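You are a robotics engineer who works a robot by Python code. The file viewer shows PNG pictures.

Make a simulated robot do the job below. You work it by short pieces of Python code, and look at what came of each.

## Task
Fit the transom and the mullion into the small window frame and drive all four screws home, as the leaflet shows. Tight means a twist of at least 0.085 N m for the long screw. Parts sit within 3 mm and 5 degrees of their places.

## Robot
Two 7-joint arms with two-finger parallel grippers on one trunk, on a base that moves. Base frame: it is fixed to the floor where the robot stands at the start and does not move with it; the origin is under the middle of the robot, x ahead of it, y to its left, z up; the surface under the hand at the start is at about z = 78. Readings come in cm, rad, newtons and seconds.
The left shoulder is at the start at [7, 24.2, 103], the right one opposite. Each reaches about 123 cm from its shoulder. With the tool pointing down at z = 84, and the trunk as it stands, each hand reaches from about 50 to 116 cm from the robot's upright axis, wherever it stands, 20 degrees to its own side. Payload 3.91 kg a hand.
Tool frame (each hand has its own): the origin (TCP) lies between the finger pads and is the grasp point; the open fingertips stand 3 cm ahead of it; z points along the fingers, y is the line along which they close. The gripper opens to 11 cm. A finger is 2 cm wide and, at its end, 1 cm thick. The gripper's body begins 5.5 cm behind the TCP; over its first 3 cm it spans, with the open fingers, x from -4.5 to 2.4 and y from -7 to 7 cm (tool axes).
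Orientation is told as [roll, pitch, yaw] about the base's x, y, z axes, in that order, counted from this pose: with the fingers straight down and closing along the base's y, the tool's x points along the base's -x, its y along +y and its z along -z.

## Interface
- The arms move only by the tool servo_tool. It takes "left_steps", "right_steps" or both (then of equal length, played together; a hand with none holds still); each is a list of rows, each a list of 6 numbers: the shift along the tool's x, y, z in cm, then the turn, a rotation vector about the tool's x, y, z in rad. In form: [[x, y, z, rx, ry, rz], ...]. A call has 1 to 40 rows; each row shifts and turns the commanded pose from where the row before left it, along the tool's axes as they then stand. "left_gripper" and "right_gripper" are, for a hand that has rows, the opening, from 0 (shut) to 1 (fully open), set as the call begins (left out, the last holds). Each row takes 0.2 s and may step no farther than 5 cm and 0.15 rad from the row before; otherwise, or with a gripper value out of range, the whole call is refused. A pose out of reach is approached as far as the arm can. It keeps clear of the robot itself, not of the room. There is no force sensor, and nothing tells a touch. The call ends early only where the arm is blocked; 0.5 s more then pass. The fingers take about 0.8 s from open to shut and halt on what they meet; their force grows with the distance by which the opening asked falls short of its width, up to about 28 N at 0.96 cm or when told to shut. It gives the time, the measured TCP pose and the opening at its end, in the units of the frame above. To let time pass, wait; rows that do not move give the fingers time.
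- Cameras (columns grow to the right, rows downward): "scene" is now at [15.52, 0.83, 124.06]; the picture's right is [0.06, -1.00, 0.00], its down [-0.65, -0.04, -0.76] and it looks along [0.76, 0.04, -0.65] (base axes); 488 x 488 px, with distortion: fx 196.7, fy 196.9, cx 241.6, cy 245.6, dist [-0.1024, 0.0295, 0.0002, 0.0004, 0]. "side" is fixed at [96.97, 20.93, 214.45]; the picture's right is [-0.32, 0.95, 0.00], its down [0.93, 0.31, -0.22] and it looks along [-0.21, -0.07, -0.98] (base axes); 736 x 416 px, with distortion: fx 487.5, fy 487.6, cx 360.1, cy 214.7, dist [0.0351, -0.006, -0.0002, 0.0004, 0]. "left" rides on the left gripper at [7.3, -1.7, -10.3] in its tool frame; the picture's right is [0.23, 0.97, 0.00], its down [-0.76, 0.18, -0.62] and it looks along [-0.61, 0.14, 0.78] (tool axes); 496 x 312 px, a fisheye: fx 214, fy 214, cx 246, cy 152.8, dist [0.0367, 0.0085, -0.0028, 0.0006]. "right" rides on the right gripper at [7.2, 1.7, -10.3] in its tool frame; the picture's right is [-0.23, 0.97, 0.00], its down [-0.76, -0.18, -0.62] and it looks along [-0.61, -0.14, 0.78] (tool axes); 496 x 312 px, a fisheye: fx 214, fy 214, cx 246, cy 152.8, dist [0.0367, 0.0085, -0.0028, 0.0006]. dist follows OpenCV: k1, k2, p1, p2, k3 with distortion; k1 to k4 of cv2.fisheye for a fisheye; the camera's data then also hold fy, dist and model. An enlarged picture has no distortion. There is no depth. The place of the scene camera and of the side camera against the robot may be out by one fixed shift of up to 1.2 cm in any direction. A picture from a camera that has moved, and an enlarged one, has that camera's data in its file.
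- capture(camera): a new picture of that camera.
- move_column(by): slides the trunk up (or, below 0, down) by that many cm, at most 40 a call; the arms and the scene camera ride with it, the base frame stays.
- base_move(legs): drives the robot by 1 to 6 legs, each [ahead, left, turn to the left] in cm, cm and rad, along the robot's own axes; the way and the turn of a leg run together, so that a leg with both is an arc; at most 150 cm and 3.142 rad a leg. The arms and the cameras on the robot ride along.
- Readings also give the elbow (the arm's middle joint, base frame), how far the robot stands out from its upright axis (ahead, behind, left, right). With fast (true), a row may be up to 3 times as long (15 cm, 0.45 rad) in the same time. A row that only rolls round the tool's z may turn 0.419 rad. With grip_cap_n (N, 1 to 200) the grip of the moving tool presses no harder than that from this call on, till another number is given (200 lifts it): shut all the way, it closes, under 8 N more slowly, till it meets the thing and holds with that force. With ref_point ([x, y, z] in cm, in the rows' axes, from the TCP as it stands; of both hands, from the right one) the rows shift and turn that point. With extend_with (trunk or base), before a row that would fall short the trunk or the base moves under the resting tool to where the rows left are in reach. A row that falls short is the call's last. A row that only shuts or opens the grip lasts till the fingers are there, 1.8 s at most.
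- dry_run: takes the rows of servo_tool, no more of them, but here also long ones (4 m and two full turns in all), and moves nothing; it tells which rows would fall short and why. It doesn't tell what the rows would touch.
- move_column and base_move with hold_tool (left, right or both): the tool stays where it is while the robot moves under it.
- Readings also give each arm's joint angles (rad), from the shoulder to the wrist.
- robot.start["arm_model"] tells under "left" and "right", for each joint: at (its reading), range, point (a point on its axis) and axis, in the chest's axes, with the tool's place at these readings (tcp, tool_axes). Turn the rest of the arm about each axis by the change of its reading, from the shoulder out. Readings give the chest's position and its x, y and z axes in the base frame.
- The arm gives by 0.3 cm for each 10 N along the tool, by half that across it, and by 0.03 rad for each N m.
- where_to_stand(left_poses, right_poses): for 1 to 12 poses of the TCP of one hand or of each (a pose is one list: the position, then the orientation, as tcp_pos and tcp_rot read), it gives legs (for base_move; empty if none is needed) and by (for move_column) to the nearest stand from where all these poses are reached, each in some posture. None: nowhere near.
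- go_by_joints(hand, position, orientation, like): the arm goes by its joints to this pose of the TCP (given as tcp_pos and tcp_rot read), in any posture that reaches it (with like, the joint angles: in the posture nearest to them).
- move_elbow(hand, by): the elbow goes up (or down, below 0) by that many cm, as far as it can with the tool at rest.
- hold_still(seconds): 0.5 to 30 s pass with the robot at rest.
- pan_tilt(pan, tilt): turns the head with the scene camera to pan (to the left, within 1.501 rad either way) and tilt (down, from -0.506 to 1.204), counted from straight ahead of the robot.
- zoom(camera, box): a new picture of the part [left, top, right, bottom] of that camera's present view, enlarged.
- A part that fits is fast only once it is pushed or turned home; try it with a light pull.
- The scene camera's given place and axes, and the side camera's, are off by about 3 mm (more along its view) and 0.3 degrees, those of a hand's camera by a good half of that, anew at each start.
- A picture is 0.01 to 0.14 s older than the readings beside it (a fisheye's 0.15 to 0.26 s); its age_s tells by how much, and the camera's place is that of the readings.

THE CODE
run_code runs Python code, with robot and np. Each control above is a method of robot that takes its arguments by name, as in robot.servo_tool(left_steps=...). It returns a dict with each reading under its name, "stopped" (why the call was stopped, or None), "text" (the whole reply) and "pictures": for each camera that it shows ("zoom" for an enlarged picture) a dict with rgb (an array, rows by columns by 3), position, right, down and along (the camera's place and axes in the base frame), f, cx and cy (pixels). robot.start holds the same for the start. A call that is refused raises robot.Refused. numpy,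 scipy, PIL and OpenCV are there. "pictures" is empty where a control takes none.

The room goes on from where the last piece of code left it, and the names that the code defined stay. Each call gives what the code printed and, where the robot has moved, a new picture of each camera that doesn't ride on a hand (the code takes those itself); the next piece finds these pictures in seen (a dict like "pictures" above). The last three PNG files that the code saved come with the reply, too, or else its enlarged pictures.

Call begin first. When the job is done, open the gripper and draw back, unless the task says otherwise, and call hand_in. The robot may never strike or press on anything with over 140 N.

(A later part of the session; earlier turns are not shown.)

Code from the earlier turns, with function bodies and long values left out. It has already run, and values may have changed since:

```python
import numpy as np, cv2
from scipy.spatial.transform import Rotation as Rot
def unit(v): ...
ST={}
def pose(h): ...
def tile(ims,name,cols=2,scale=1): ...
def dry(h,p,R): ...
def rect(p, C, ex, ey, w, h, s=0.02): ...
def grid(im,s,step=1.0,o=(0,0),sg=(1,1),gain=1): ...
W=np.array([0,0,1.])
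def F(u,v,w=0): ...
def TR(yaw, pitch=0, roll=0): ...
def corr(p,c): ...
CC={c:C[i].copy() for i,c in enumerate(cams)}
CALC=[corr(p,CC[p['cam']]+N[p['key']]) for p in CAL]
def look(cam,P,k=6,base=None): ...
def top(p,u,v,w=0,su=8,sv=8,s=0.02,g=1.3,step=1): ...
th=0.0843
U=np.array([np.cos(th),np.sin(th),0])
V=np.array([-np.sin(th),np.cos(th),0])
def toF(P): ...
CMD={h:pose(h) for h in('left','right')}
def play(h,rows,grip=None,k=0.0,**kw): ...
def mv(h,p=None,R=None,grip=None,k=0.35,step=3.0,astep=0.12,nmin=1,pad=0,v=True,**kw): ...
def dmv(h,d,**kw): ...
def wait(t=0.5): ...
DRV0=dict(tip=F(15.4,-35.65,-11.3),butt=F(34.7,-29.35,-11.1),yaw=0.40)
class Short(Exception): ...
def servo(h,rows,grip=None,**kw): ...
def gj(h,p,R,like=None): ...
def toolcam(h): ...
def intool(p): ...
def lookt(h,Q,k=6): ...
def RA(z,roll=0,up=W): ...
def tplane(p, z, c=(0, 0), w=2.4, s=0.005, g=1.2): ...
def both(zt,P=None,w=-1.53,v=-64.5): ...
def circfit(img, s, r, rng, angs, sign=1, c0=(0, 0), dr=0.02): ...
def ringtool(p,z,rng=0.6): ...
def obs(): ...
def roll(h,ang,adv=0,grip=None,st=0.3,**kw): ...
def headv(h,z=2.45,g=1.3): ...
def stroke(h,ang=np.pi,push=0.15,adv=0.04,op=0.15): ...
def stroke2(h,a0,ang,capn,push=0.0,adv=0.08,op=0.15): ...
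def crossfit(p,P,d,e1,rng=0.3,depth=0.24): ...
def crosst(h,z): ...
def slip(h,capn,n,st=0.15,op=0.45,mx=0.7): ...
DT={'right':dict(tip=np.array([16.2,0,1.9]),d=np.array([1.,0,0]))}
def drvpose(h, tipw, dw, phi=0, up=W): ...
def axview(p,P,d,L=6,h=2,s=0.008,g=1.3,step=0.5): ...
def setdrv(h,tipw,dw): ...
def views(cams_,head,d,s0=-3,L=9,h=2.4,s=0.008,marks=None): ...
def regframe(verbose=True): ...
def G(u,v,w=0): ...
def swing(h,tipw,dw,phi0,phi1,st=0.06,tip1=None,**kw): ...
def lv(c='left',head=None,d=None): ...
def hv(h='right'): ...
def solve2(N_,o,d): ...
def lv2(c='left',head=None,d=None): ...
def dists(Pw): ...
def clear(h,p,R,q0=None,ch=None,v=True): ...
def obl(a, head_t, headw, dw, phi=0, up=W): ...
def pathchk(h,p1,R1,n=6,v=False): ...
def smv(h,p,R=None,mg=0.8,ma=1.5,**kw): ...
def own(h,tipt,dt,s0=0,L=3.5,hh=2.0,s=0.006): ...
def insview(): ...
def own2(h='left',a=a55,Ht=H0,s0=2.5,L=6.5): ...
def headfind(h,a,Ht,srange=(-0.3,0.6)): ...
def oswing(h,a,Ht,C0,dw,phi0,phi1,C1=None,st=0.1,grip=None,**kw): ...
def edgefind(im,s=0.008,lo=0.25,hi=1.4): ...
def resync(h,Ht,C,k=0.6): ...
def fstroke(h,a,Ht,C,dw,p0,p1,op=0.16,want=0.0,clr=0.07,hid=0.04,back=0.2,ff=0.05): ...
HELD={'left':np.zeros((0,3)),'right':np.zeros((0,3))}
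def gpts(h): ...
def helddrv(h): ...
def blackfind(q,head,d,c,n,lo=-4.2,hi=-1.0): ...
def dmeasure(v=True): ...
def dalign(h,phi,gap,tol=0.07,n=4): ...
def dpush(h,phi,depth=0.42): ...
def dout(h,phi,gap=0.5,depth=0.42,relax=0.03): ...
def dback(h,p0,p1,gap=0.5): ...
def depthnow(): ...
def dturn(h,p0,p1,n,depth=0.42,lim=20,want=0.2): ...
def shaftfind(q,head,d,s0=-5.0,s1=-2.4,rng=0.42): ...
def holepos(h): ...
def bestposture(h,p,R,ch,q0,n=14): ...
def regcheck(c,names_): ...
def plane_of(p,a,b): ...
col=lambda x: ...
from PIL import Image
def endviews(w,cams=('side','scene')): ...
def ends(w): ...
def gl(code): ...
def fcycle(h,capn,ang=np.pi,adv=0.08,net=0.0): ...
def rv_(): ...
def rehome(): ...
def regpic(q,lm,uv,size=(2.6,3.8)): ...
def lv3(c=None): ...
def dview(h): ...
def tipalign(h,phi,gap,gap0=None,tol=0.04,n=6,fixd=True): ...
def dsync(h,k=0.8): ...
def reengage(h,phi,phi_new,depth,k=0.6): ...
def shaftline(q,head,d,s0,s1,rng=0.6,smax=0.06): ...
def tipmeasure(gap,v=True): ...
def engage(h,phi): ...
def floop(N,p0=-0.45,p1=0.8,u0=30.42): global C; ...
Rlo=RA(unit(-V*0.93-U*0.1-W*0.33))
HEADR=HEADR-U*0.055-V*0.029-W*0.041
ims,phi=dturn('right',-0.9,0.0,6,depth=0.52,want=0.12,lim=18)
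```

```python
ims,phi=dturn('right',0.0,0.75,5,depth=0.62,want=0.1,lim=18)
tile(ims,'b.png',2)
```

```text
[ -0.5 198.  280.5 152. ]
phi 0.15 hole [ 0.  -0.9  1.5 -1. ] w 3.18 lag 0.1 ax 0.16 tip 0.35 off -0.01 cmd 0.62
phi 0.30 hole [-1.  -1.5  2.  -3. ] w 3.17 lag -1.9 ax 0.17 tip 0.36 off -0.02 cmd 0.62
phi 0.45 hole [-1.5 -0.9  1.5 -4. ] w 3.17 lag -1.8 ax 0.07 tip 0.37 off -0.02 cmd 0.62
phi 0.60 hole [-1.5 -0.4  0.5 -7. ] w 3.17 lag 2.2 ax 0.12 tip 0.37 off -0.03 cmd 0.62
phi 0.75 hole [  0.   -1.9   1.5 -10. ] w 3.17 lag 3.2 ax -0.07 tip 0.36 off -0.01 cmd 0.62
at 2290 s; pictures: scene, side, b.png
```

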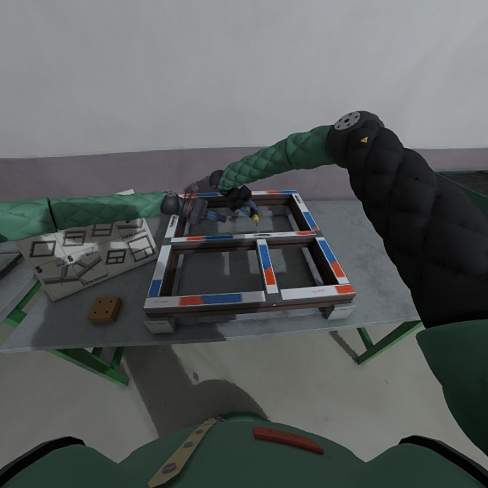

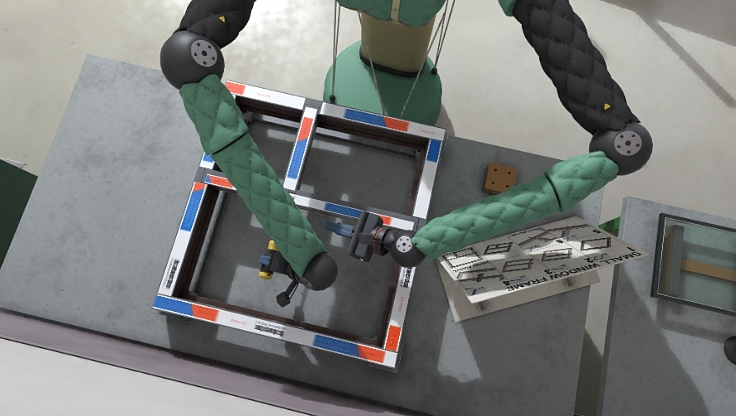

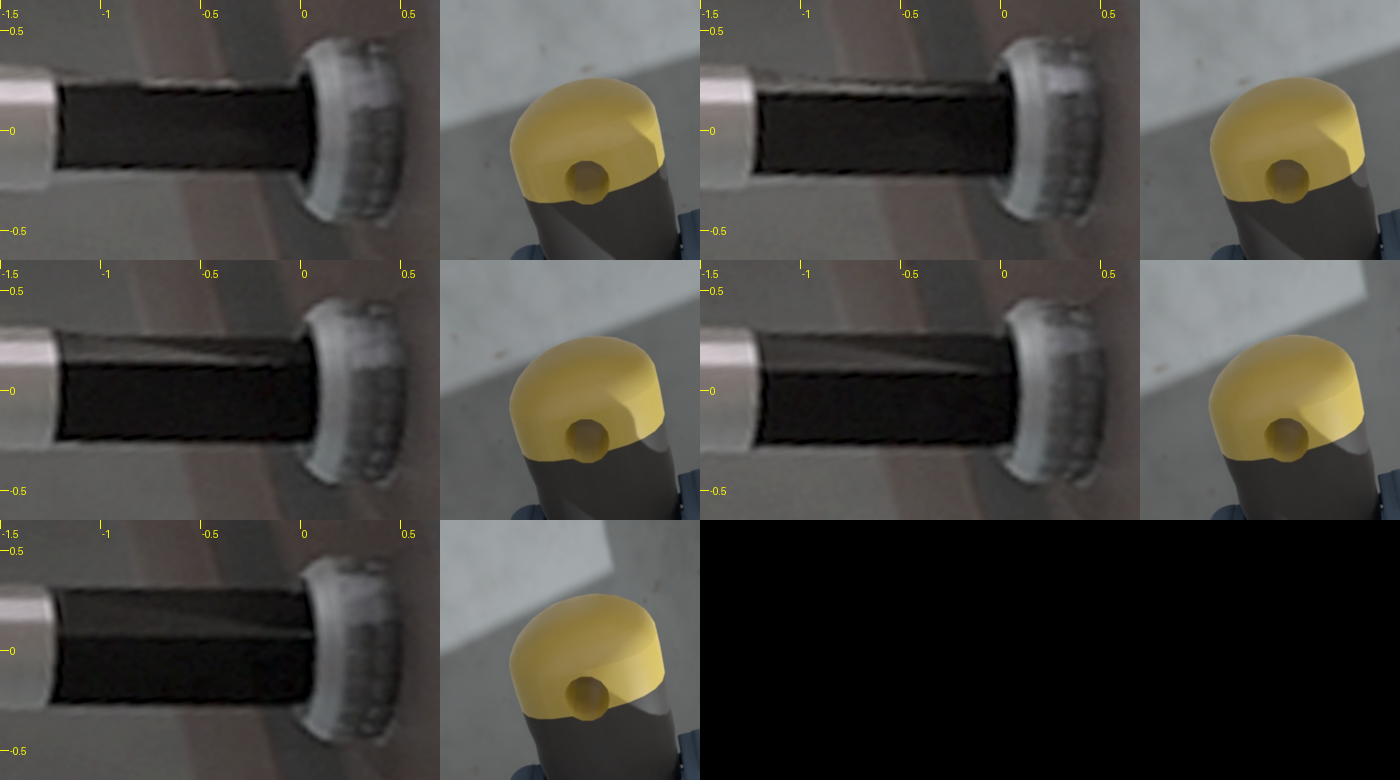

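```python
def again(h,phi,phin,depth):
    phi=dout(h,phi,gap=0.5,depth=depth);wait();dsync(h,0.6)
    dback(h,phi,phin,gap=0.65);dsync(h,0.6)
    ims=tipalign(h,phin,0.8,1.0,tol=0.1,n=3)
    return engage(h,phin)
ims,ax=again('right',0.75,-0.88,0.62)
tile(ims,'b.png',2)
if ax>0.31:
    ims,phi=dturn('right',-0.88,0.75,11,depth=0.52,want=0.1,lim=18)
    tile(ims[-6:],'c.png',2)
```

```text
right F [ 47.517 -38.98   -0.06 ] meas-cmd(F) [ 0.057 -0.138 -0.01 ] [-0.144 -3.711  1.411] w 3.17 J [ 1.386  0.59  -1.548  1.286 -0.864  1.044  0.318] t 2297.6
tip off [ 0.075 -0.048] ax -1.09 e [-0.    -0.035  0.068] slope [-0.     0.006  0.003] sc [0.045 0.047]
tip off [ 0.011 -0.04 ] ax -0.81 e [-0.    -0.045 -0.02 ] slope [-0.     0.006  0.003] sc [0.045 0.048]
tip off [0.011 0.016] ax -0.15 e [0.    0.023 0.031] slope [0.    0.006 0.003] sc [0.044 0.049]
tip off [-0.003 -0.01 ] ax 0.36 e [ 0.    -0.013 -0.014] slope [0.    0.008 0.001] sc [0.045 0.049]
tip off [ 0.005 -0.01 ] ax 0.36 e [-0.    -0.01  -0.002] slope [-0.     0.008  0.001] sc [0.045 0.048]
right F [ 46.189 -38.898  -0.07 ] meas-cmd(F) [ 0.243 -0.03   0.066] [-1.216 -1.506 -5.42 ] w 3.17 J [ 1.384  0.616 -1.552  1.34  -0.876  1.018  0.339] t 2303.8
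{'tip': array([-15.923,  -0.142,   2.885]), 'd': array([-1.   , -0.003,  0.03 ])} (np.float64(1.5), np.float64(194.85000000000002), np.float64(278.5), np.int32(145))
[  1.5 194.9 278.5 145. ]
phi -0.73 hole [-0.5  0.5 -1.5 -3. ] w 3.19 lag 5.8 ax 0.13 tip 0.35 off -0.01 cmd 0.52
no reg left 0.7101585865020752
no reg left 0.7096843719482422
phi -0.58 hole [ 0.5  0.5 -1.5 -6. ] w 3.19 lag 6.1 ax 0.10 tip 0.50 off 0.09 cmd 0.52
phi -0.44 hole [-1.   2.6 -2.5 -8. ] w 3.19 lag 6.2 ax 0.10 tip 0.34 off -0.03 cmd 0.52
phi -0.29 hole [ -2.5   3.1  -1.5 -10. ] w 3.19 lag 2.5 ax 0.17 tip 0.36 off -0.04 cmd 0.52
phi -0.14 hole [ -1.5   2.2  -1.  -11. ] w 3.19 lag 2.8 ax 0.05 tip 0.36 off -0.03 cmd 0.52
phi 0.01 hole [ -2.    2.8  -1.5 -11. ] w 3.19 lag 2.0 ax 0.07 tip 0.36 off -0.02 cmd 0.52
phi 0.16 hole [ -2.5   2.2  -1.  -13. ] w 3.19 lag 3.3 ax 0.06 tip 0.36 off -0.03 cmd 0.52
phi 0.31 hole [ -2.5   0.7  -1.  -13. ] w 3.19 lag 2.5 ax 0.12 tip 0.37 off -0.04 cmd 0.52
phi 0.45 hole [ -3.    2.2   0.5 -13. ] w 3.19 lag -2.2 ax -0.03 tip 0.35 off -0.02 cmd 0.52
phi 0.60 hole [ -3.   -0.4   0.5 -15. ] w 3.19 lag 0.9 ax -0.01 tip 0.36 off -0.04 cmd 0.56
phi 0.75 hole [ -1.5   1.8  -0.5 -19. ] w 3.15 lag 4.2 ax 0.13 tip 0.37 off -0.04 cmd 0.60
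at 2320 s; pictures: scene, side, b.png, c.png
```

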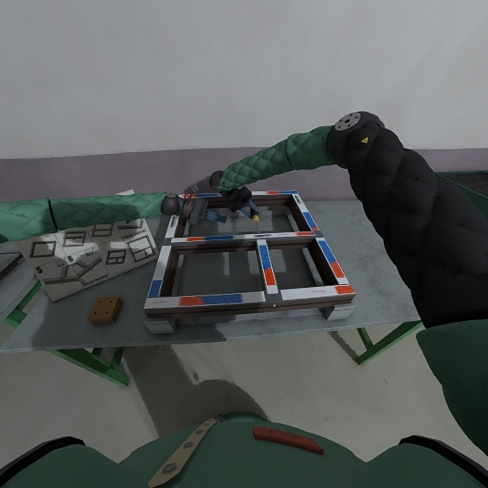

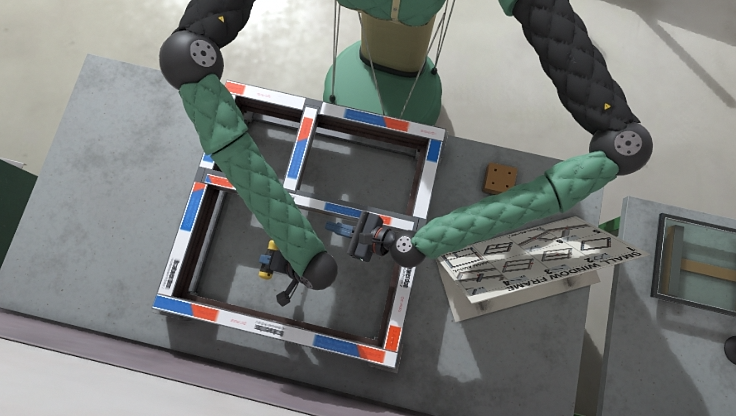

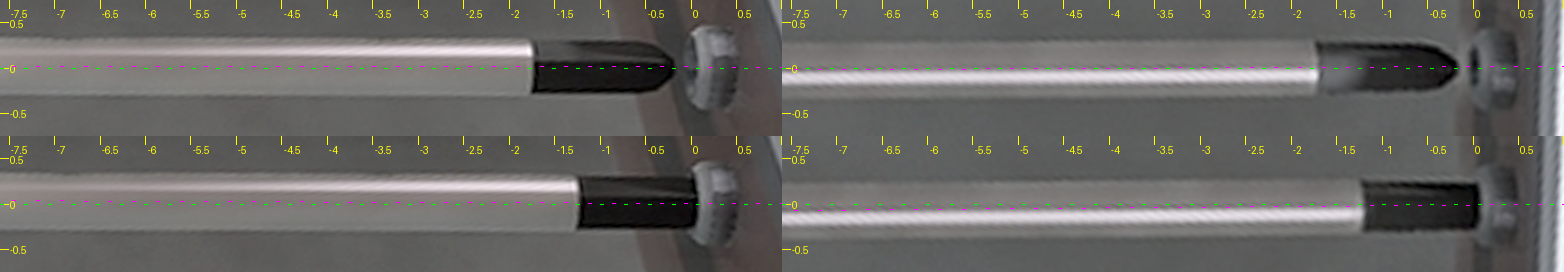

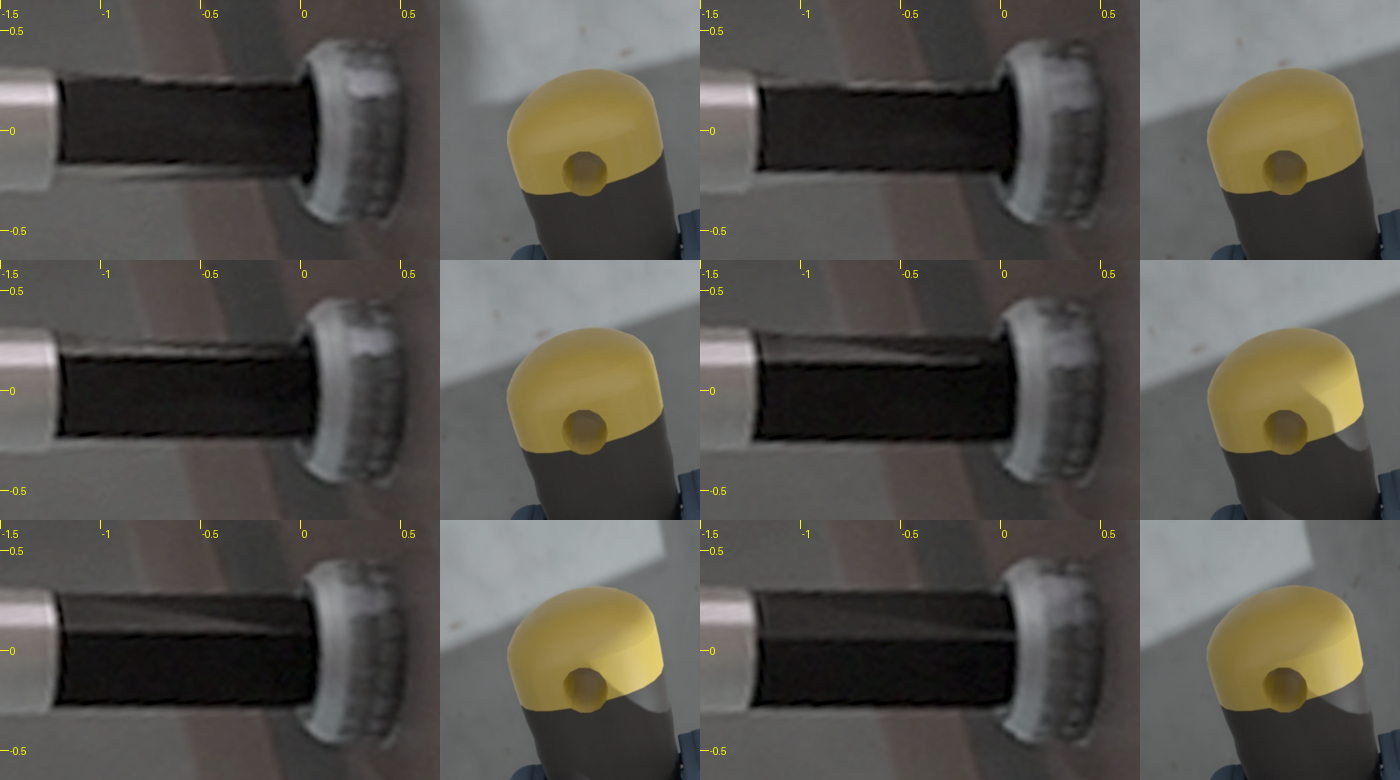

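```python
BT=[4.5,0,0.5]
ims,ax=again('right',0.75,-0.88,0.62)
tile([top(look('side',F(u_,-37,0),6),u_,-37,0,su=6,sv=6,s=0.015) for u_ in(2,28)],'b.png',2)
if ax>0.31:
    ims,phi=dturn('right',-0.88,0.75,11,depth=0.52,want=0.1,lim=18)
    tile(ims[-6:],'c.png',2)
```

```text
right F [ 47.094 -38.994  -0.09 ] meas-cmd(F) [-0.058 -0.067  0.128] [1.654 2.389 0.815] w 3.15 J [ 1.393  0.599 -1.557  1.302 -0.855  1.037  0.318] t 2327.9
tip off [ 0.026 -0.048] ax -0.81 e [ 0.    -0.05  -0.006] slope [-0.     0.007  0.008] sc [0.046 0.046]
tip off [-0.093  0.048] ax -0.21 e [-0.     0.029 -0.094] slope [-0.     0.006  0.003] sc [0.043 0.049]
tip off [0.011 0.   ] ax -0.11 e [0.    0.004 0.017] slope [0.    0.006 0.003] sc [0.044 0.049]
tip off [ 0.013 -0.01 ] ax 0.31 e [-0.    -0.008  0.01 ] slope [-0.     0.008  0.001] sc [0.045 0.049]
tip off [-0.01   0.014] ax 0.36 e [ 0.     0.014 -0.001] slope [-0.     0.008 -0.003] sc [0.045 0.05 ]
right F [ 45.927 -38.795   0.02 ] meas-cmd(F) [0.037 0.153 0.076] [ 1.733 -1.044 -0.673] w 3.15 J [ 1.393  0.62  -1.559  1.346 -0.866  1.018  0.335] t 2333.5
{'tip': array([-15.854,  -0.134,   3.039]), 'd': array([-0.999, -0.003,  0.032])} (np.float64(2.5), np.float64(190.05), np.float64(289.5), np.int32(188))
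[  2. 190. 290. 188.]
phi -0.73 hole [-0.5 -0.9 -0.5 -2. ] w 3.15 lag 5.9 ax 0.02 tip 0.35 off -0.01 cmd 0.52
no reg left 0.7439023852348328
no reg left 0.7439212799072266
phi -0.58 hole [ 0.5  0.  -1.5 -3. ] w 3.15 lag 4.1 ax 0.03 tip 0.54 off 0.11 cmd 0.56
phi -0.44 hole [-1.5  1.1 -1.  -6. ] w 3.15 lag 0.3 ax -0.11 tip 0.35 off -0.01 cmd 0.60
phi -0.29 hole [-4.   1.7 -1.5 -8. ] w 3.15 lag 6.5 ax 0.02 tip 0.36 off -0.01 cmd 0.64
phi -0.14 hole [ -3.    2.2  -2.  -11. ] w 3.15 lag 5.8 ax 0.02 tip 0.35 off -0.01 cmd 0.68
phi 0.01 hole [ -1.5   0.7  -1.  -12. ] w 3.15 lag 0.0 ax 0.12 tip 0.37 off -0.02 cmd 0.72
phi 0.16 hole [ -2.5   1.2   0.  -14. ] w 3.16 lag 2.2 ax 0.06 tip 0.35 off -0.01 cmd 0.72
phi 0.31 hole [ -2.5   0.7   0.  -15. ] w 3.15 lag 2.5 ax 0.12 tip 0.35 off -0.00 cmd 0.72
phi 0.45 hole [  0.    0.2  -1.5 -18. ] w 3.19 lag 8.7 ax -0.02 tip 0.36 off 0.01 cmd 0.72
phi 0.60 hole [ 15.5  -9.6   1.  -26. ] w 3.3 lag 8.9 ax 0.07 tip 0.35 off -0.02 cmd 0.76
phi 0.75 hole [ 33.5 -20.8   2.  -31. ] w 3.37 lag 4.1 ax 0.05 tip 0.35 off 0.01 cmd 0.76
slip
at 2350 s; pictures: scene, side, b.png, c.png
```

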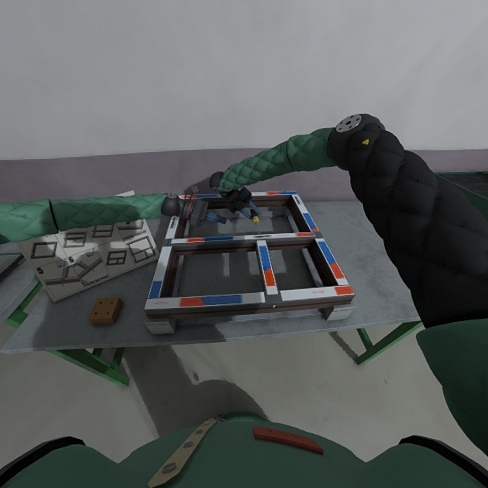

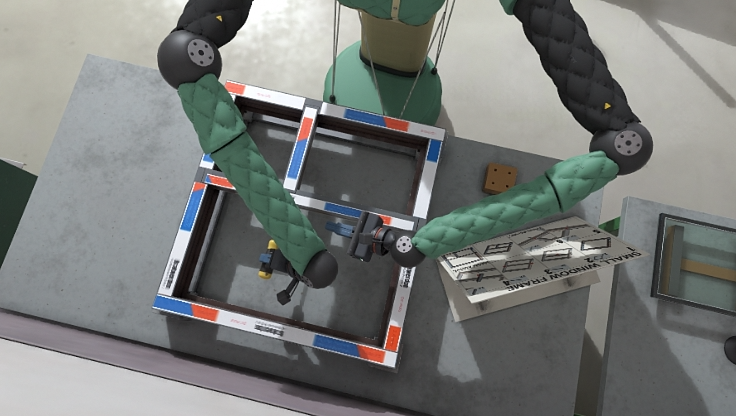

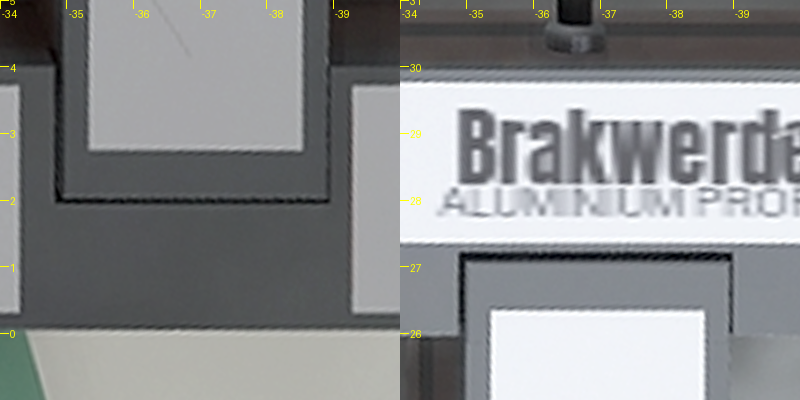

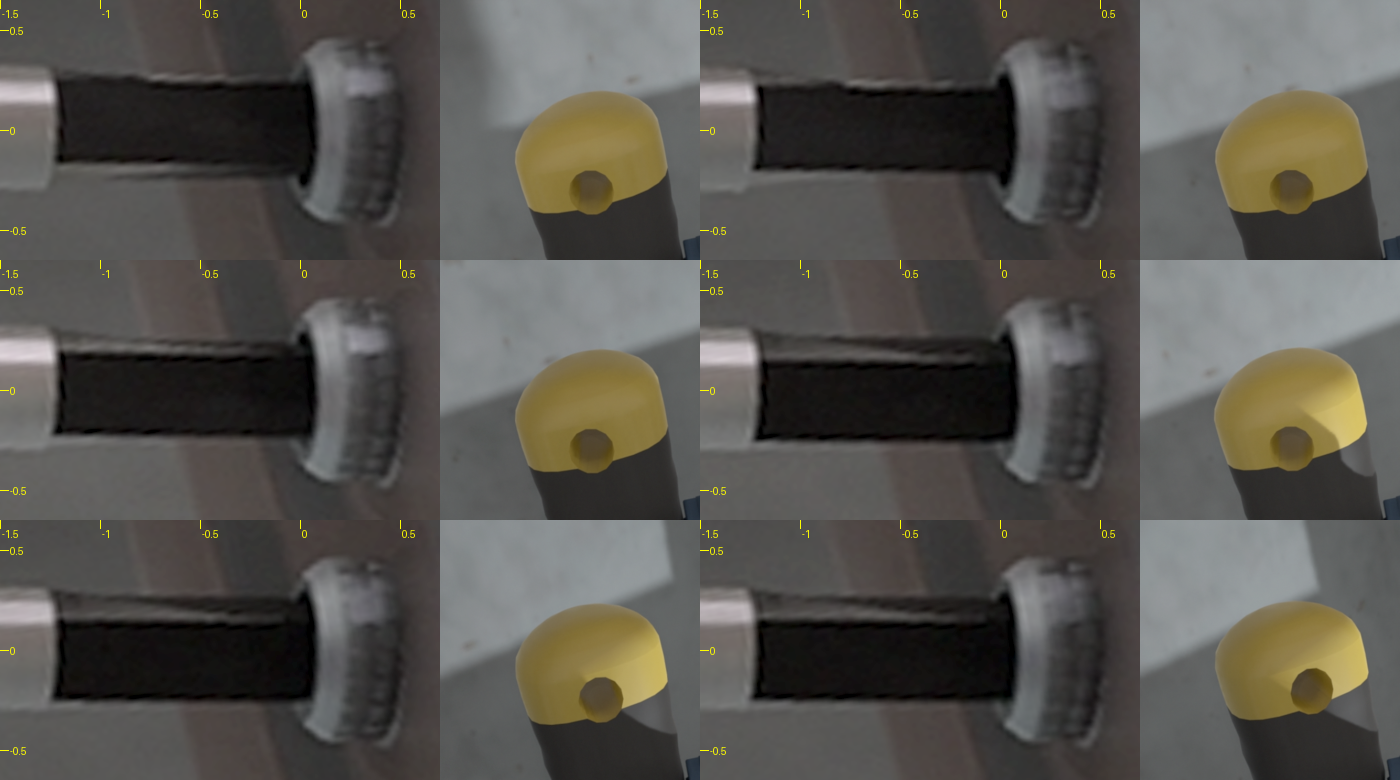

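```python
phi=dout('right',phi,gap=1.2,depth=0.76,relax=0.03);wait();dsync('right',0.6)
swing('right',HEADR+U*1.2,-U,phi,0,0.07,tip1=HEADR+U*3.0);wait()
tile([lv3('left'),lv3('side')],'b.png',2);print(ST['right_grip_width'])
p_,R_=CMD['right'];t_=p_+R_@DT['right']['tip'];d_=R_@DT['right']['d']
ims,N_=views(['left'],t_,d_,-3,12,8,0.016);Image.fromarray(ims[0]).save('c.png')
smv('left',F(31,-15,16),Rlo);smv('left',F(12,0,24),Rlo)
print(DRV0)
ps0=robot.start['pictures']['side'];ps0=corr(dict(ps0),CC['side'])
Image.fromarray(top(ps0,25,-32.5,-11.2,su=26,sv=14,s=0.04)).save('d.png')
```

```text
3.37
left n [-0.    -0.607  0.795] cam [ 36.925 -14.408  15.612]
path: ik 0.00 hand 4.4 arm 7.7
left F [ 30.994 -15.044  15.83 ] meas-cmd(F) [-0.006 -0.044 -0.17 ] [ 0.83   1.922 -0.639] w 0.03 J [ 1.401  1.012 -1.443  1.88   2.557 -0.803  1.929] t 2357.6
path: ik 0.00 hand 14.9 arm 14.6
left F [11.903  0.007 24.06 ] meas-cmd(F) [-0.097  0.007  0.06 ] [-0.373  0.04   0.019] w 0.03 J [ 1.381  1.485 -1.311  2.25   2.679 -0.915  1.932] t 2359.9
{'tip': array([58.837, -7.226, 79.72 ]), 'butt': array([77.538,  0.676, 79.92 ]), 'yaw': 0.4}
at 2360 s; pictures: scene, side, b.png, c.png, d.png
```

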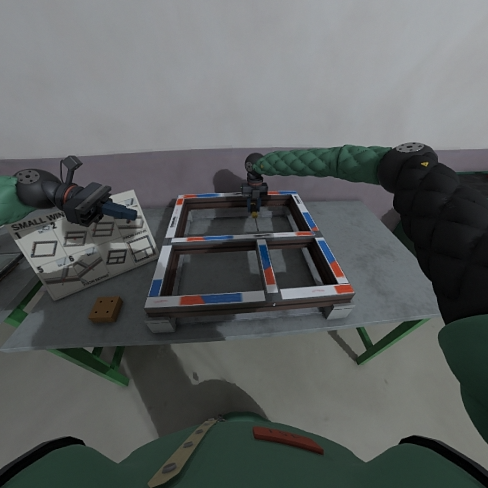

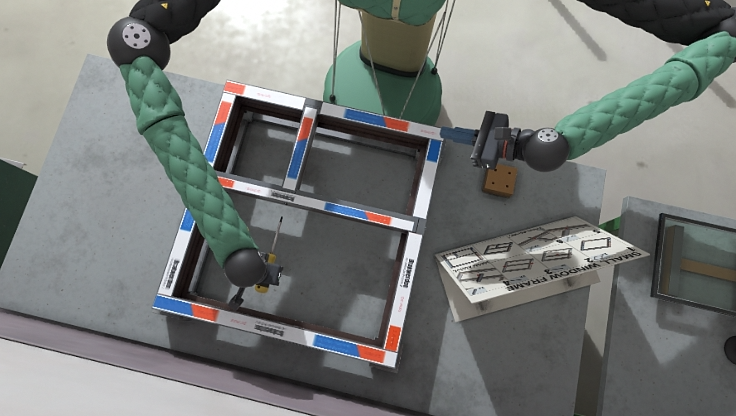

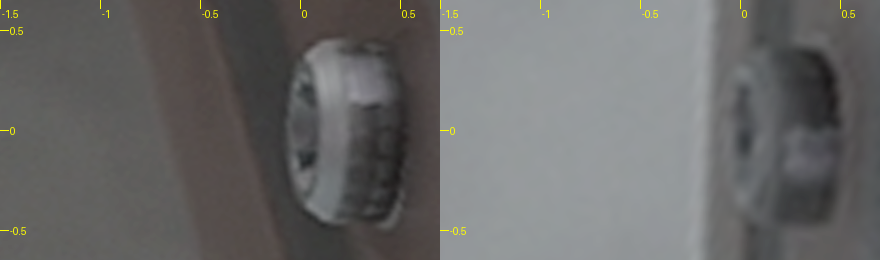

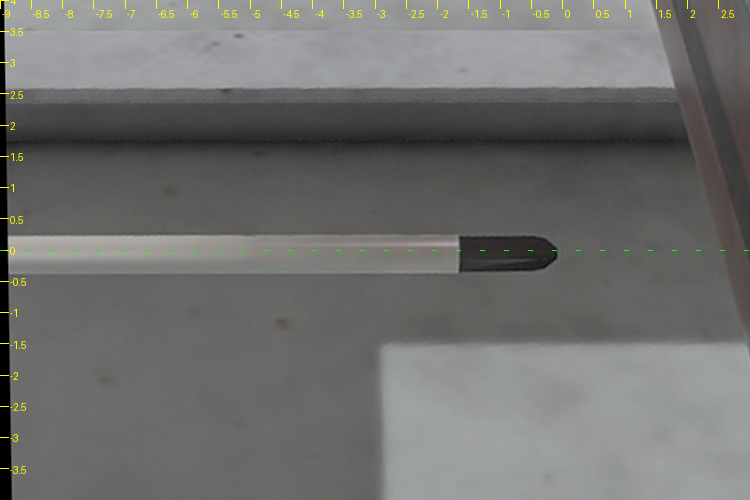

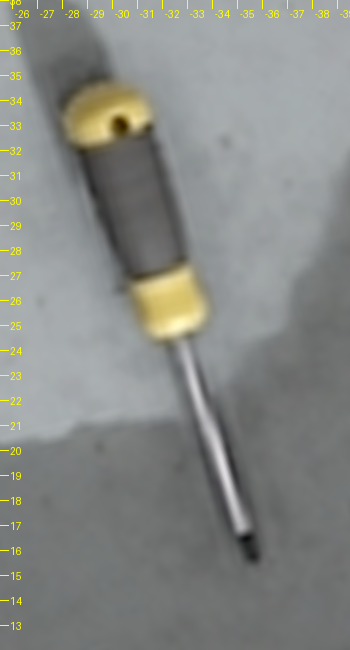

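```python
eD=unit(U*19.3+V*6.3);G0=F(15.4,-35.65,0)+eD*15.6
Rb=TR(th+np.pi+0.315);print(np.array([U,V,W])@Rb[:,0])
helddrv('right')
smv('right',G0+eD*19+W*-1.0,Rb,step=1.5,astep=0.05)
smv('right',G0+eD*19+W*-7.7,Rb,step=1.0,mg=0.4,pad=1,k=0.5)
q=look('side',F(40,-28,-10),4);Image.fromarray(top(q,40,-28,-10.4,su=28,sv=16,s=0.04)).save('b.png');print(ST['right_grip_width'])
pathchk('right',G0+eD*9+W*-7.9,Rb,v=True)
```

```text
[0.951 0.31  0.   ]
path: ik 0.00 hand 6.0 arm 15.9
right F [ 48.233 -24.93   -1.1  ] meas-cmd(F) [-0.059 -0.017 -0.1  ] [-5.065 -0.584 -5.705] w 3.37 J [ 1.653  0.194 -1.913  1.194 -1.377  1.293  0.572] t 2362.0
path: ik 0.00 hand 0.7 arm 10.7
right F [ 48.195 -24.787  -7.79 ] meas-cmd(F) [-0.097  0.127 -0.09 ] [-1.9   -0.625  5.293] w 3.37 J [ 1.583  0.175 -1.936  1.154 -1.415  1.239  0.555] t 2363.7
3.37
q [ 1.576  0.189 -1.942  1.181 -1.419  1.23   0.57 ] e0.00 hand table 0.7 arm transom 11.4
q [ 1.586  0.216 -1.949  1.243 -1.43   1.22   0.604] e0.00 hand table 0.6 arm transom 11.0
q [ 1.595  0.242 -1.956  1.301 -1.441  1.211  0.636] e0.00 hand table 0.6 arm transom 10.5
q [ 1.603  0.267 -1.963  1.357 -1.452  1.202  0.667] e0.00 hand table 0.6 arm transom 9.9
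q [ 1.611  0.29  -1.97   1.41  -1.464  1.193  0.697] e0.00 hand table 0.6 arm transom 9.3
q [ 1.619  0.313 -1.977  1.462 -1.476  1.186  0.727] e0.00 hand table 0.5 arm transom 8.6
path: ik 0.00 hand 0.5 arm 8.6
at 2364 s; pictures: scene, side, b.png
```

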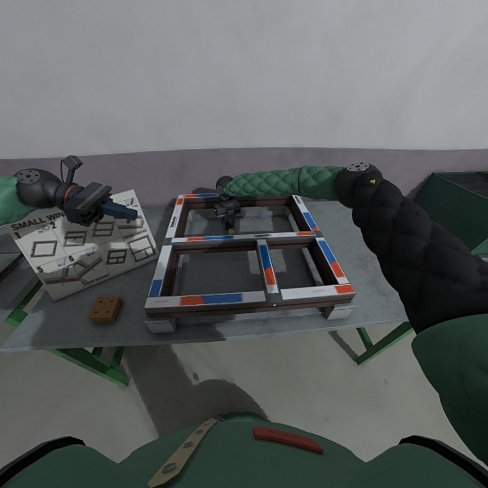

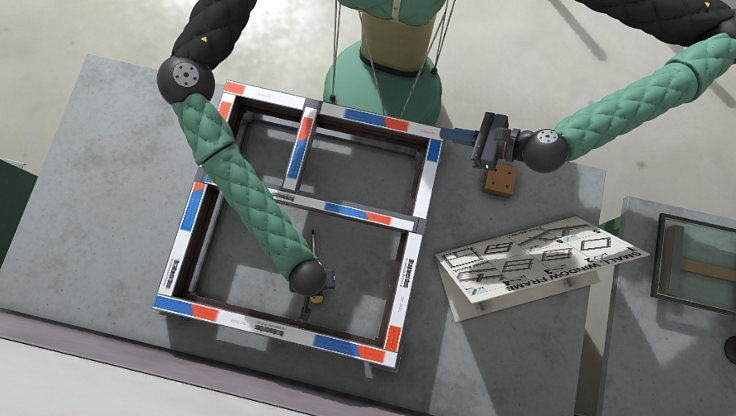

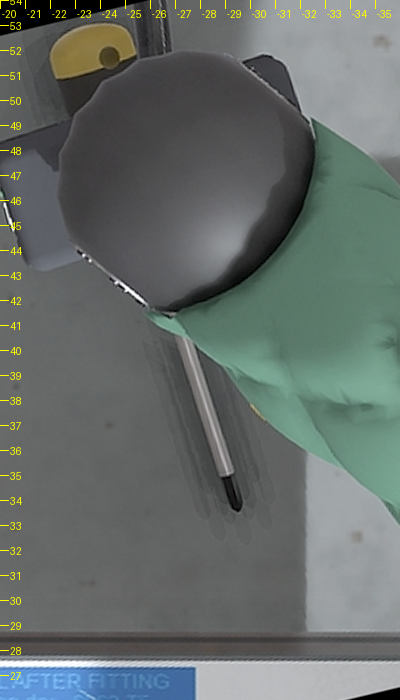

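```python
smv('right',G0+eD*9.5+W*-7.8,Rb,step=1.0,mg=0.4,pad=1,k=0.5)
mv('right',G0+eD*9.5+W*-8.8,Rb,step=0.25,pad=2,k=0.3)
play('right',[[0.]*6]*6,0.45,grip_cap_n=200);wait();HELD['right']=np.zeros((0,3))
mv('right',G0+eD*11+W*-4,Rb,step=1,pad=1,k=0.5);wait()
q=lookt('right',[1,0,7.2],2.2)
Image.fromarray(top(q,40,-28,-11.2,su=14,sv=10,s=0.025)).save('b.png')
q=look('side',F(30,-31,-11),4);Image.fromarray(top(q,30,-31,-11.6,su=32,sv=16,s=0.04)).save('c.png')
q=look('scene',F(25,-32,-11),6);Image.fromarray(top(q,30,-31,-11.6,su=32,sv=16,s=0.04)).save('d.png')
```

```text
path: ik 0.00 hand 0.6 arm 8.9
right F [ 39.197 -27.94   -7.97 ] meas-cmd(F) [-0.064 -0.079 -0.17 ] [-1.275 -2.525  5.291] w 3.37 J [ 1.635  0.316 -1.981  1.475 -1.473  1.185  0.731] t 2366.4
right F [ 39.303 -27.869  -8.66 ] meas-cmd(F) [ 0.043 -0.008  0.14 ] [-1.259  0.643 -3.707] w 3.37 J [ 1.627  0.312 -1.984  1.468 -1.48   1.178  0.74 ] t 2367.7
right F [ 40.715 -27.316  -4.05 ] meas-cmd(F) [ 0.028  0.08  -0.05 ] [ 1.595  1.567 -3.708] w 4.96 J [ 1.665  0.305 -1.958  1.447 -1.436  1.22   0.712] t 2371.4
at 2372 s; pictures: scene, side, b.png, c.png, d.png
```

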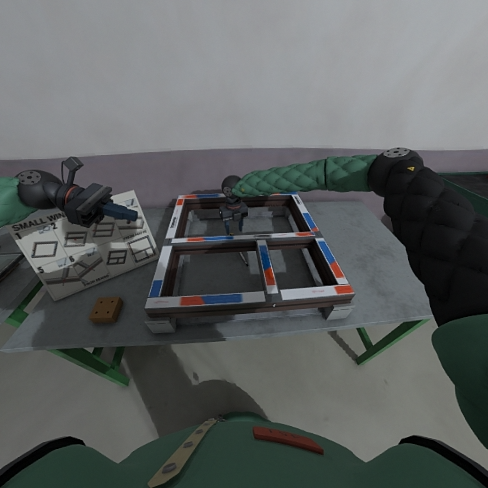

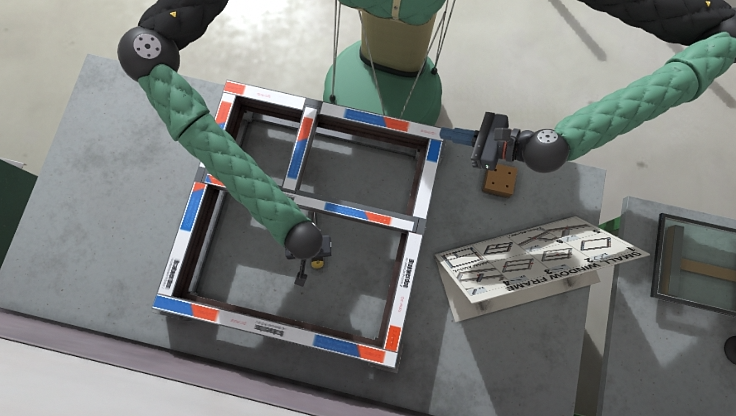

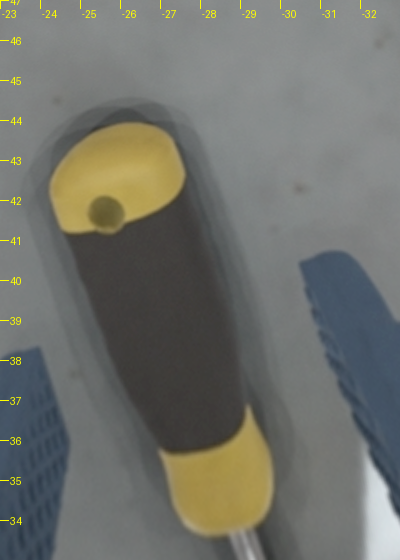

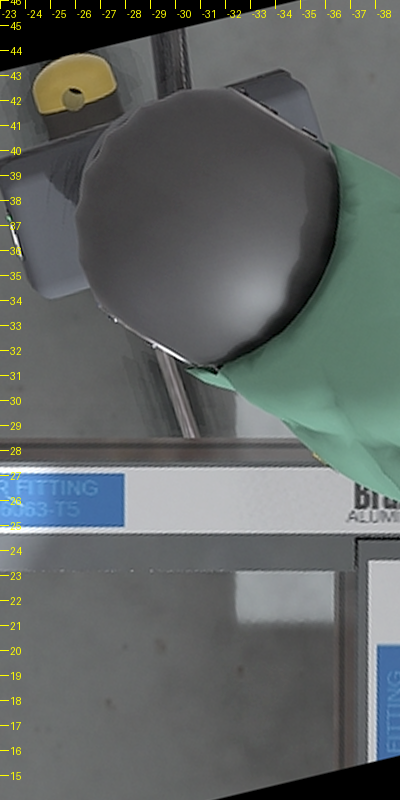

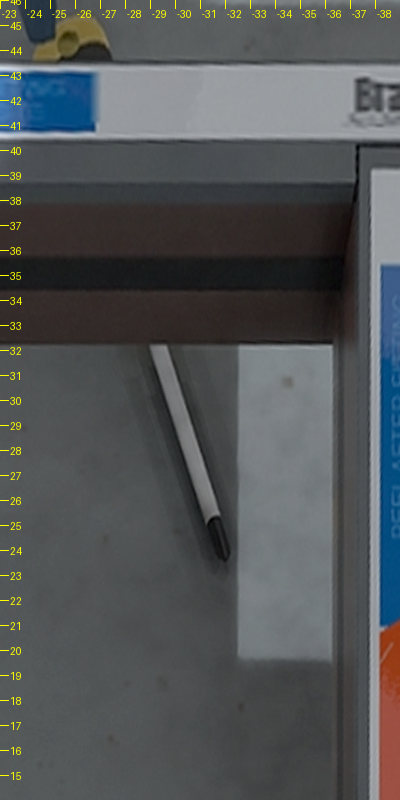

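```python
be=np.radians(33);yw=0.287
e1=U*np.cos(yw)+V*np.sin(yw)
Rg=TR(th+np.pi+yw,-be) 
if Rg[:,2]@e1>0: Rg=TR(th+np.pi+yw,be)
print(np.round(np.array([U,V,W])@Rg,2))
Ag=F(43.85,-25.65,-11.2)-e1*3.0
Af=F(34.7,-29.35,-11.2)+eD*(-3.0+1.2)
Rf=Rot.from_rotvec(W*(0.315-yw)).as_matrix()@Rg
q,*_=clear('right',Ag-Rg[:,2]*6,Rg);q,*_=clear('right',Ag-Rg[:,2]*2.1,Rg,q);clear('right',Af-Rf[:,2]*2.1+W*0.3,Rf,q)
print(dry('right',Ag-Rg[:,2]*6,Rg))
```

```text
[[ 0.8   0.28 -0.52]
 [ 0.24 -0.96 -0.15]
 [-0.54  0.   -0.84]]
q [ 1.533  0.004 -1.998  0.801 -1.076  1.776  0.379] e0.00 hand back 0.0 arm back 5.9
q [ 1.513  0.04  -2.008  0.88  -1.087  1.724  0.413] e0.00 hand back 1.8 arm back 4.7
q [ 1.569  0.207 -2.019  1.246 -1.1    1.631  0.552] e0.00 hand transom 1.2 arm transom 7.4
every row is in reach
at 2372 s; pictures: scene, side
```

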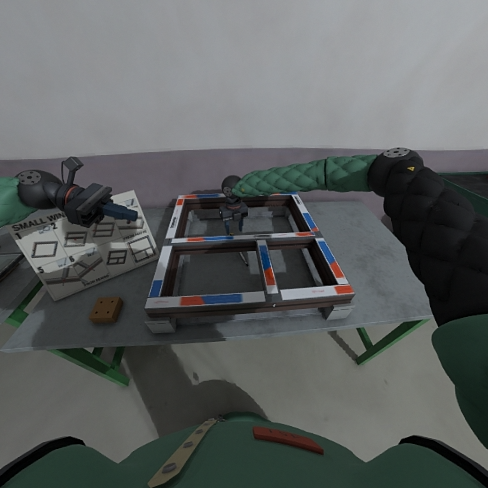

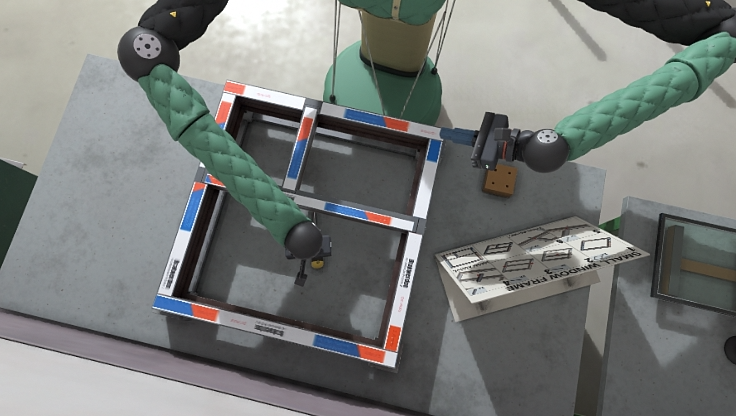

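```python
Tg=Ag-Rg[:,2]*2.1
smv('right',Tg-e1*3+W*3.5,Rg,step=1,astep=0.06,mg=1.2,k=0.5)
smv('right',Tg-e1*2+W*0.5,Rg,step=0.7,mg=0.5,k=0.5)
smv('right',Tg,Rg,step=0.5,mg=0.2,pad=1,k=0.5);wait()
q=lookt('right',[1,0,2.1],2.2)
Image.fromarray(top(q,41,-26.5,-11.2,su=9,sv=8,s=0.02)).save('b.png')
print(toF(pose('right')[0]+pose('right')[1]@np.array([0,0,2.1])))
```

```text
path: ik 0.00 hand 4.7 arm 9.2
right F [ 39.141 -27.062  -5.98 ] meas-cmd(F) [-0.052 -0.038 -0.041] [ 6.189 -0.205 -0.514] w 4.96 J [ 1.566  0.148 -1.948  1.103 -1.101  1.714  0.531] t 2374.3
path: ik 0.00 hand 3.8 arm 6.6
right F [ 40.306 -26.81   -8.97 ] meas-cmd(F) [ 0.155 -0.068 -0.031] [-1.902  0.529 -3.617] w 4.96 J [ 1.536  0.115 -1.958  1.035 -1.119  1.716  0.501] t 2375.8
path: ik 0.00 hand 1.8 arm 4.7
right F [ 42.199 -26.147  -9.43 ] meas-cmd(F) [0.129 0.029 0.009] [-1.097  0.764 -4.162] w 4.96 J [ 1.518  0.072 -1.957  0.937 -1.124  1.737  0.456] t 2376.9
[ 41.101 -26.494 -11.191]
at 2377 s; pictures: scene, side, b.png
```

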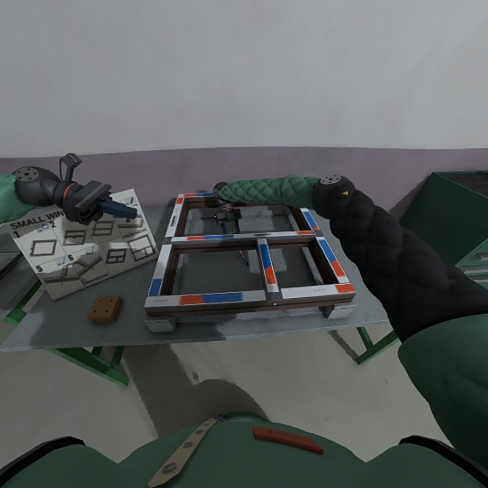

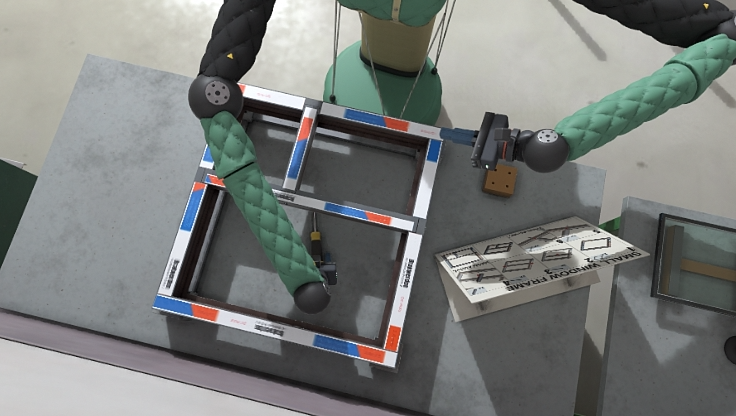

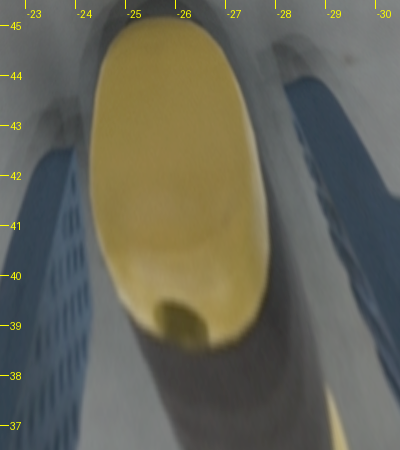

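```python
play('right',[[0.]*6]*7,0,grip_cap_n=20);print(ST['right_grip_width'])
dmv('right',(0,0,0.35),step=0.2)
Tf=Af-Rf[:,2]*2.1
smv('right',Tf+W*0.35,Rf,step=0.7,mg=0.2,pad=1,k=0.3)
mv('right',Tf+W*0.03,Rf,step=0.15,pad=2,k=0.3);print(ST['right_grip_width'])
play('right',[[0.]*6]*6,0.45);wait()
smv('right',Tf+eD*5+W*2.5,Rf,step=0.8,mg=0.2)
smv('right',Tf+eD*7+W*8,TR(th+np.pi+0.315),step=1.5,astep=0.07)
smv('right',F(42,-32,16),TR(th+np.pi+0.315),grip_cap_n=200)
smv('right',F(15,-70,24),TR(th-np.pi/2),grip=1.0)
q=look('side',F(26,-32,-11),4);im1=top(q,26,-32,-11.2,su=26,sv=14,s=0.04)
q=look('scene',F(22,-33,-11),6);im2=top(q,26,-32,-11.9,su=26,sv=14,s=0.04)
tile([top(ps0,26,-32,-11.2,su=26,sv=14,s=0.04),im1,im2],'b.png',3)
```

```text
3.28
right F [ 42.178 -26.155  -9.12 ] meas-cmd(F) [ 0.044  0.006 -0.036] [-0.509 -2.734  3.462] w 3.31 J [ 1.522  0.075 -1.955  0.946 -1.124  1.735  0.457] t 2380.4
path: ik 0.00 hand 1.2 arm 6.0
right F [ 33.992 -29.558  -9.04 ] meas-cmd(F) [-0.084 -0.003  0.049] [-1.483 -3.591 -1.077] w 3.31 J [ 1.56   0.239 -1.96   1.292 -1.143  1.656  0.595] t 2383.4
right F [ 34.086 -29.636  -9.38 ] meas-cmd(F) [ 0.01  -0.082  0.029] [-3.818  0.909 -1.525] w 3.31 J [ 1.557  0.237 -1.962  1.288 -1.143  1.658  0.593] t 2384.5
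3.31
path: ik 0.00 hand 2.0 arm 7.4
right F [ 38.803 -27.967  -7.04 ] meas-cmd(F) [-0.026  0.036 -0.101] [-4.432  2.813 -1.522] w 4.92 J [ 1.559  0.159 -1.95   1.121 -1.126  1.721  0.515] t 2388.7
path: ik 0.00 hand 5.2 arm 10.9
right F [ 40.634 -27.319  -1.49 ] meas-cmd(F) [-0.096  0.063 -0.051] [3.489 2.198 4.291] w 4.92 J [ 1.695  0.316 -1.936  1.463 -1.415  1.253  0.703] t 2391.0
path: ik 0.00 hand 8.3 arm 17.5
right F [ 41.85  -32.058  15.95 ] meas-cmd(F) [-0.15  -0.058 -0.05 ] [3.489 2.198 4.291] w 4.92 J [ 1.855  0.398 -1.847  1.468 -1.293  1.431  0.62 ] t 2392.8
path: ik 0.00 hand 22.8 arm 30.7
right F [ 14.911 -70.105  23.9  ] meas-cmd(F) [-0.089 -0.105 -0.1  ] [ 3.995 -7.003 -1.518] w 10.98 J [ 2.03   1.262 -1.784  2.075 -1.347  1.689 -0.834] t 2397.0
at 2397 s; pictures: scene, side, b.png
```

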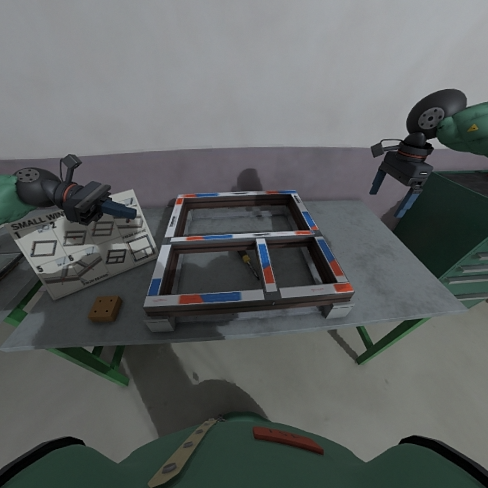

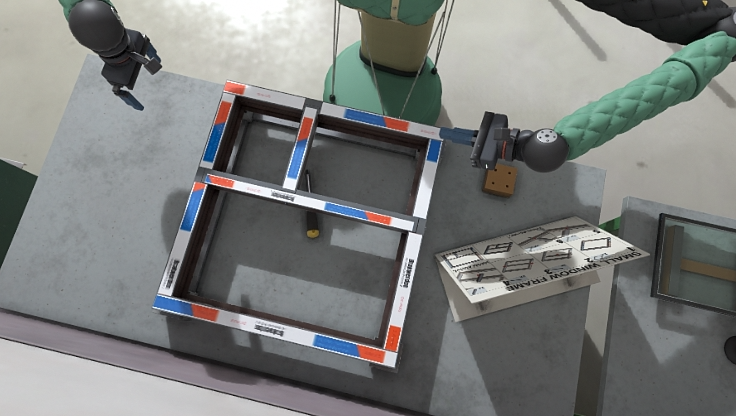

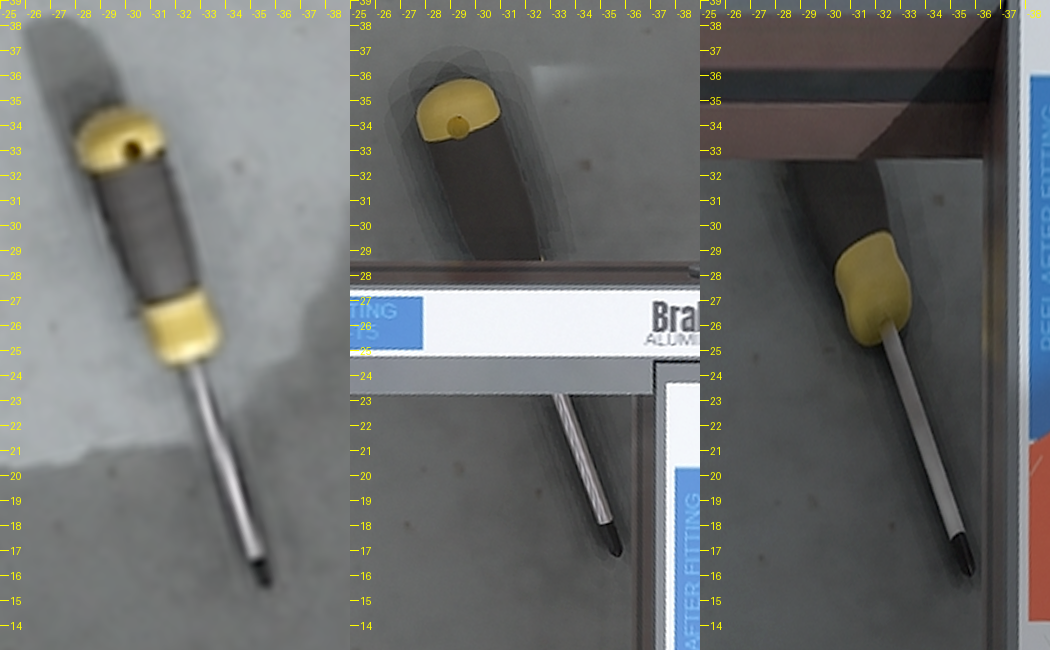

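```python
Bt=F(35.8,-29.0,-11.2)
Rv=TR(th+np.pi+0.315,0.0)
pv=Bt-eD*1.8+W*26-Rv@np.array([7.2,1.7,-10.3])
print(toF(pv))
smv('right',pv+W*12,Rv,grip=0.8);smv('right',pv,Rv);wait()
q=look('right',Bt-eD*2,5);print(toF(q['position']))
ex=np.cross(eD,W)
ims=[grid(rect(q,Bt-eD*2,ex,-eD,6,7,0.012),0.012,0.5,(0,0),(1,-1),1.6)]
cs=[p for p in CALC if p['cam']=='side'];print(len(cs),[p['lm'] for p in cs])
B0=F(34.7,-29.35,-11.2)
ims.append(grid(rect(ps0,B0-eD*2,ex,-eD,6,7,0.012),0.012,0.5,(0,0),(1,-1),1.2))
ims.append(grid(rect(look('side',Bt,6),Bt-eD*2,ex,-eD,6,7,0.012),0.012,0.5,(0,0),(1,-1),1.6))
tile(ims,'b.png',3)
```

```text
[ 26.716 -30.173   4.5  ]
path: ik 0.00 hand 22.0 arm 30.0
right F [ 26.848 -30.259  16.3  ] meas-cmd(F) [ 0.132 -0.086 -0.2  ] [-6.963 -1.229  3.296] w 8.78 J [ 1.92   0.501 -1.843  1.861 -1.312  1.395  0.899] t 2401.2
path: ik 0.00 hand 10.0 arm 18.0
right F [ 26.608 -30.248   4.49 ] meas-cmd(F) [-0.108 -0.075 -0.01 ] [ 3.474 -0.966  3.296] w 8.78 J [ 1.808  0.485 -1.932  1.873 -1.445  1.269  0.935] t 2402.5
[ 33.983 -29.489  14.82 ]
17 ['rn', 'rb', 'ro', 'rt', 'ln', 'lm', 'lb', 'lt', 'fb', 'fo', 'fn', 'fm', 'fr', 'fl', 'bt', 'bl', 'br']
at 2403 s; pictures: scene, side, b.png
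```

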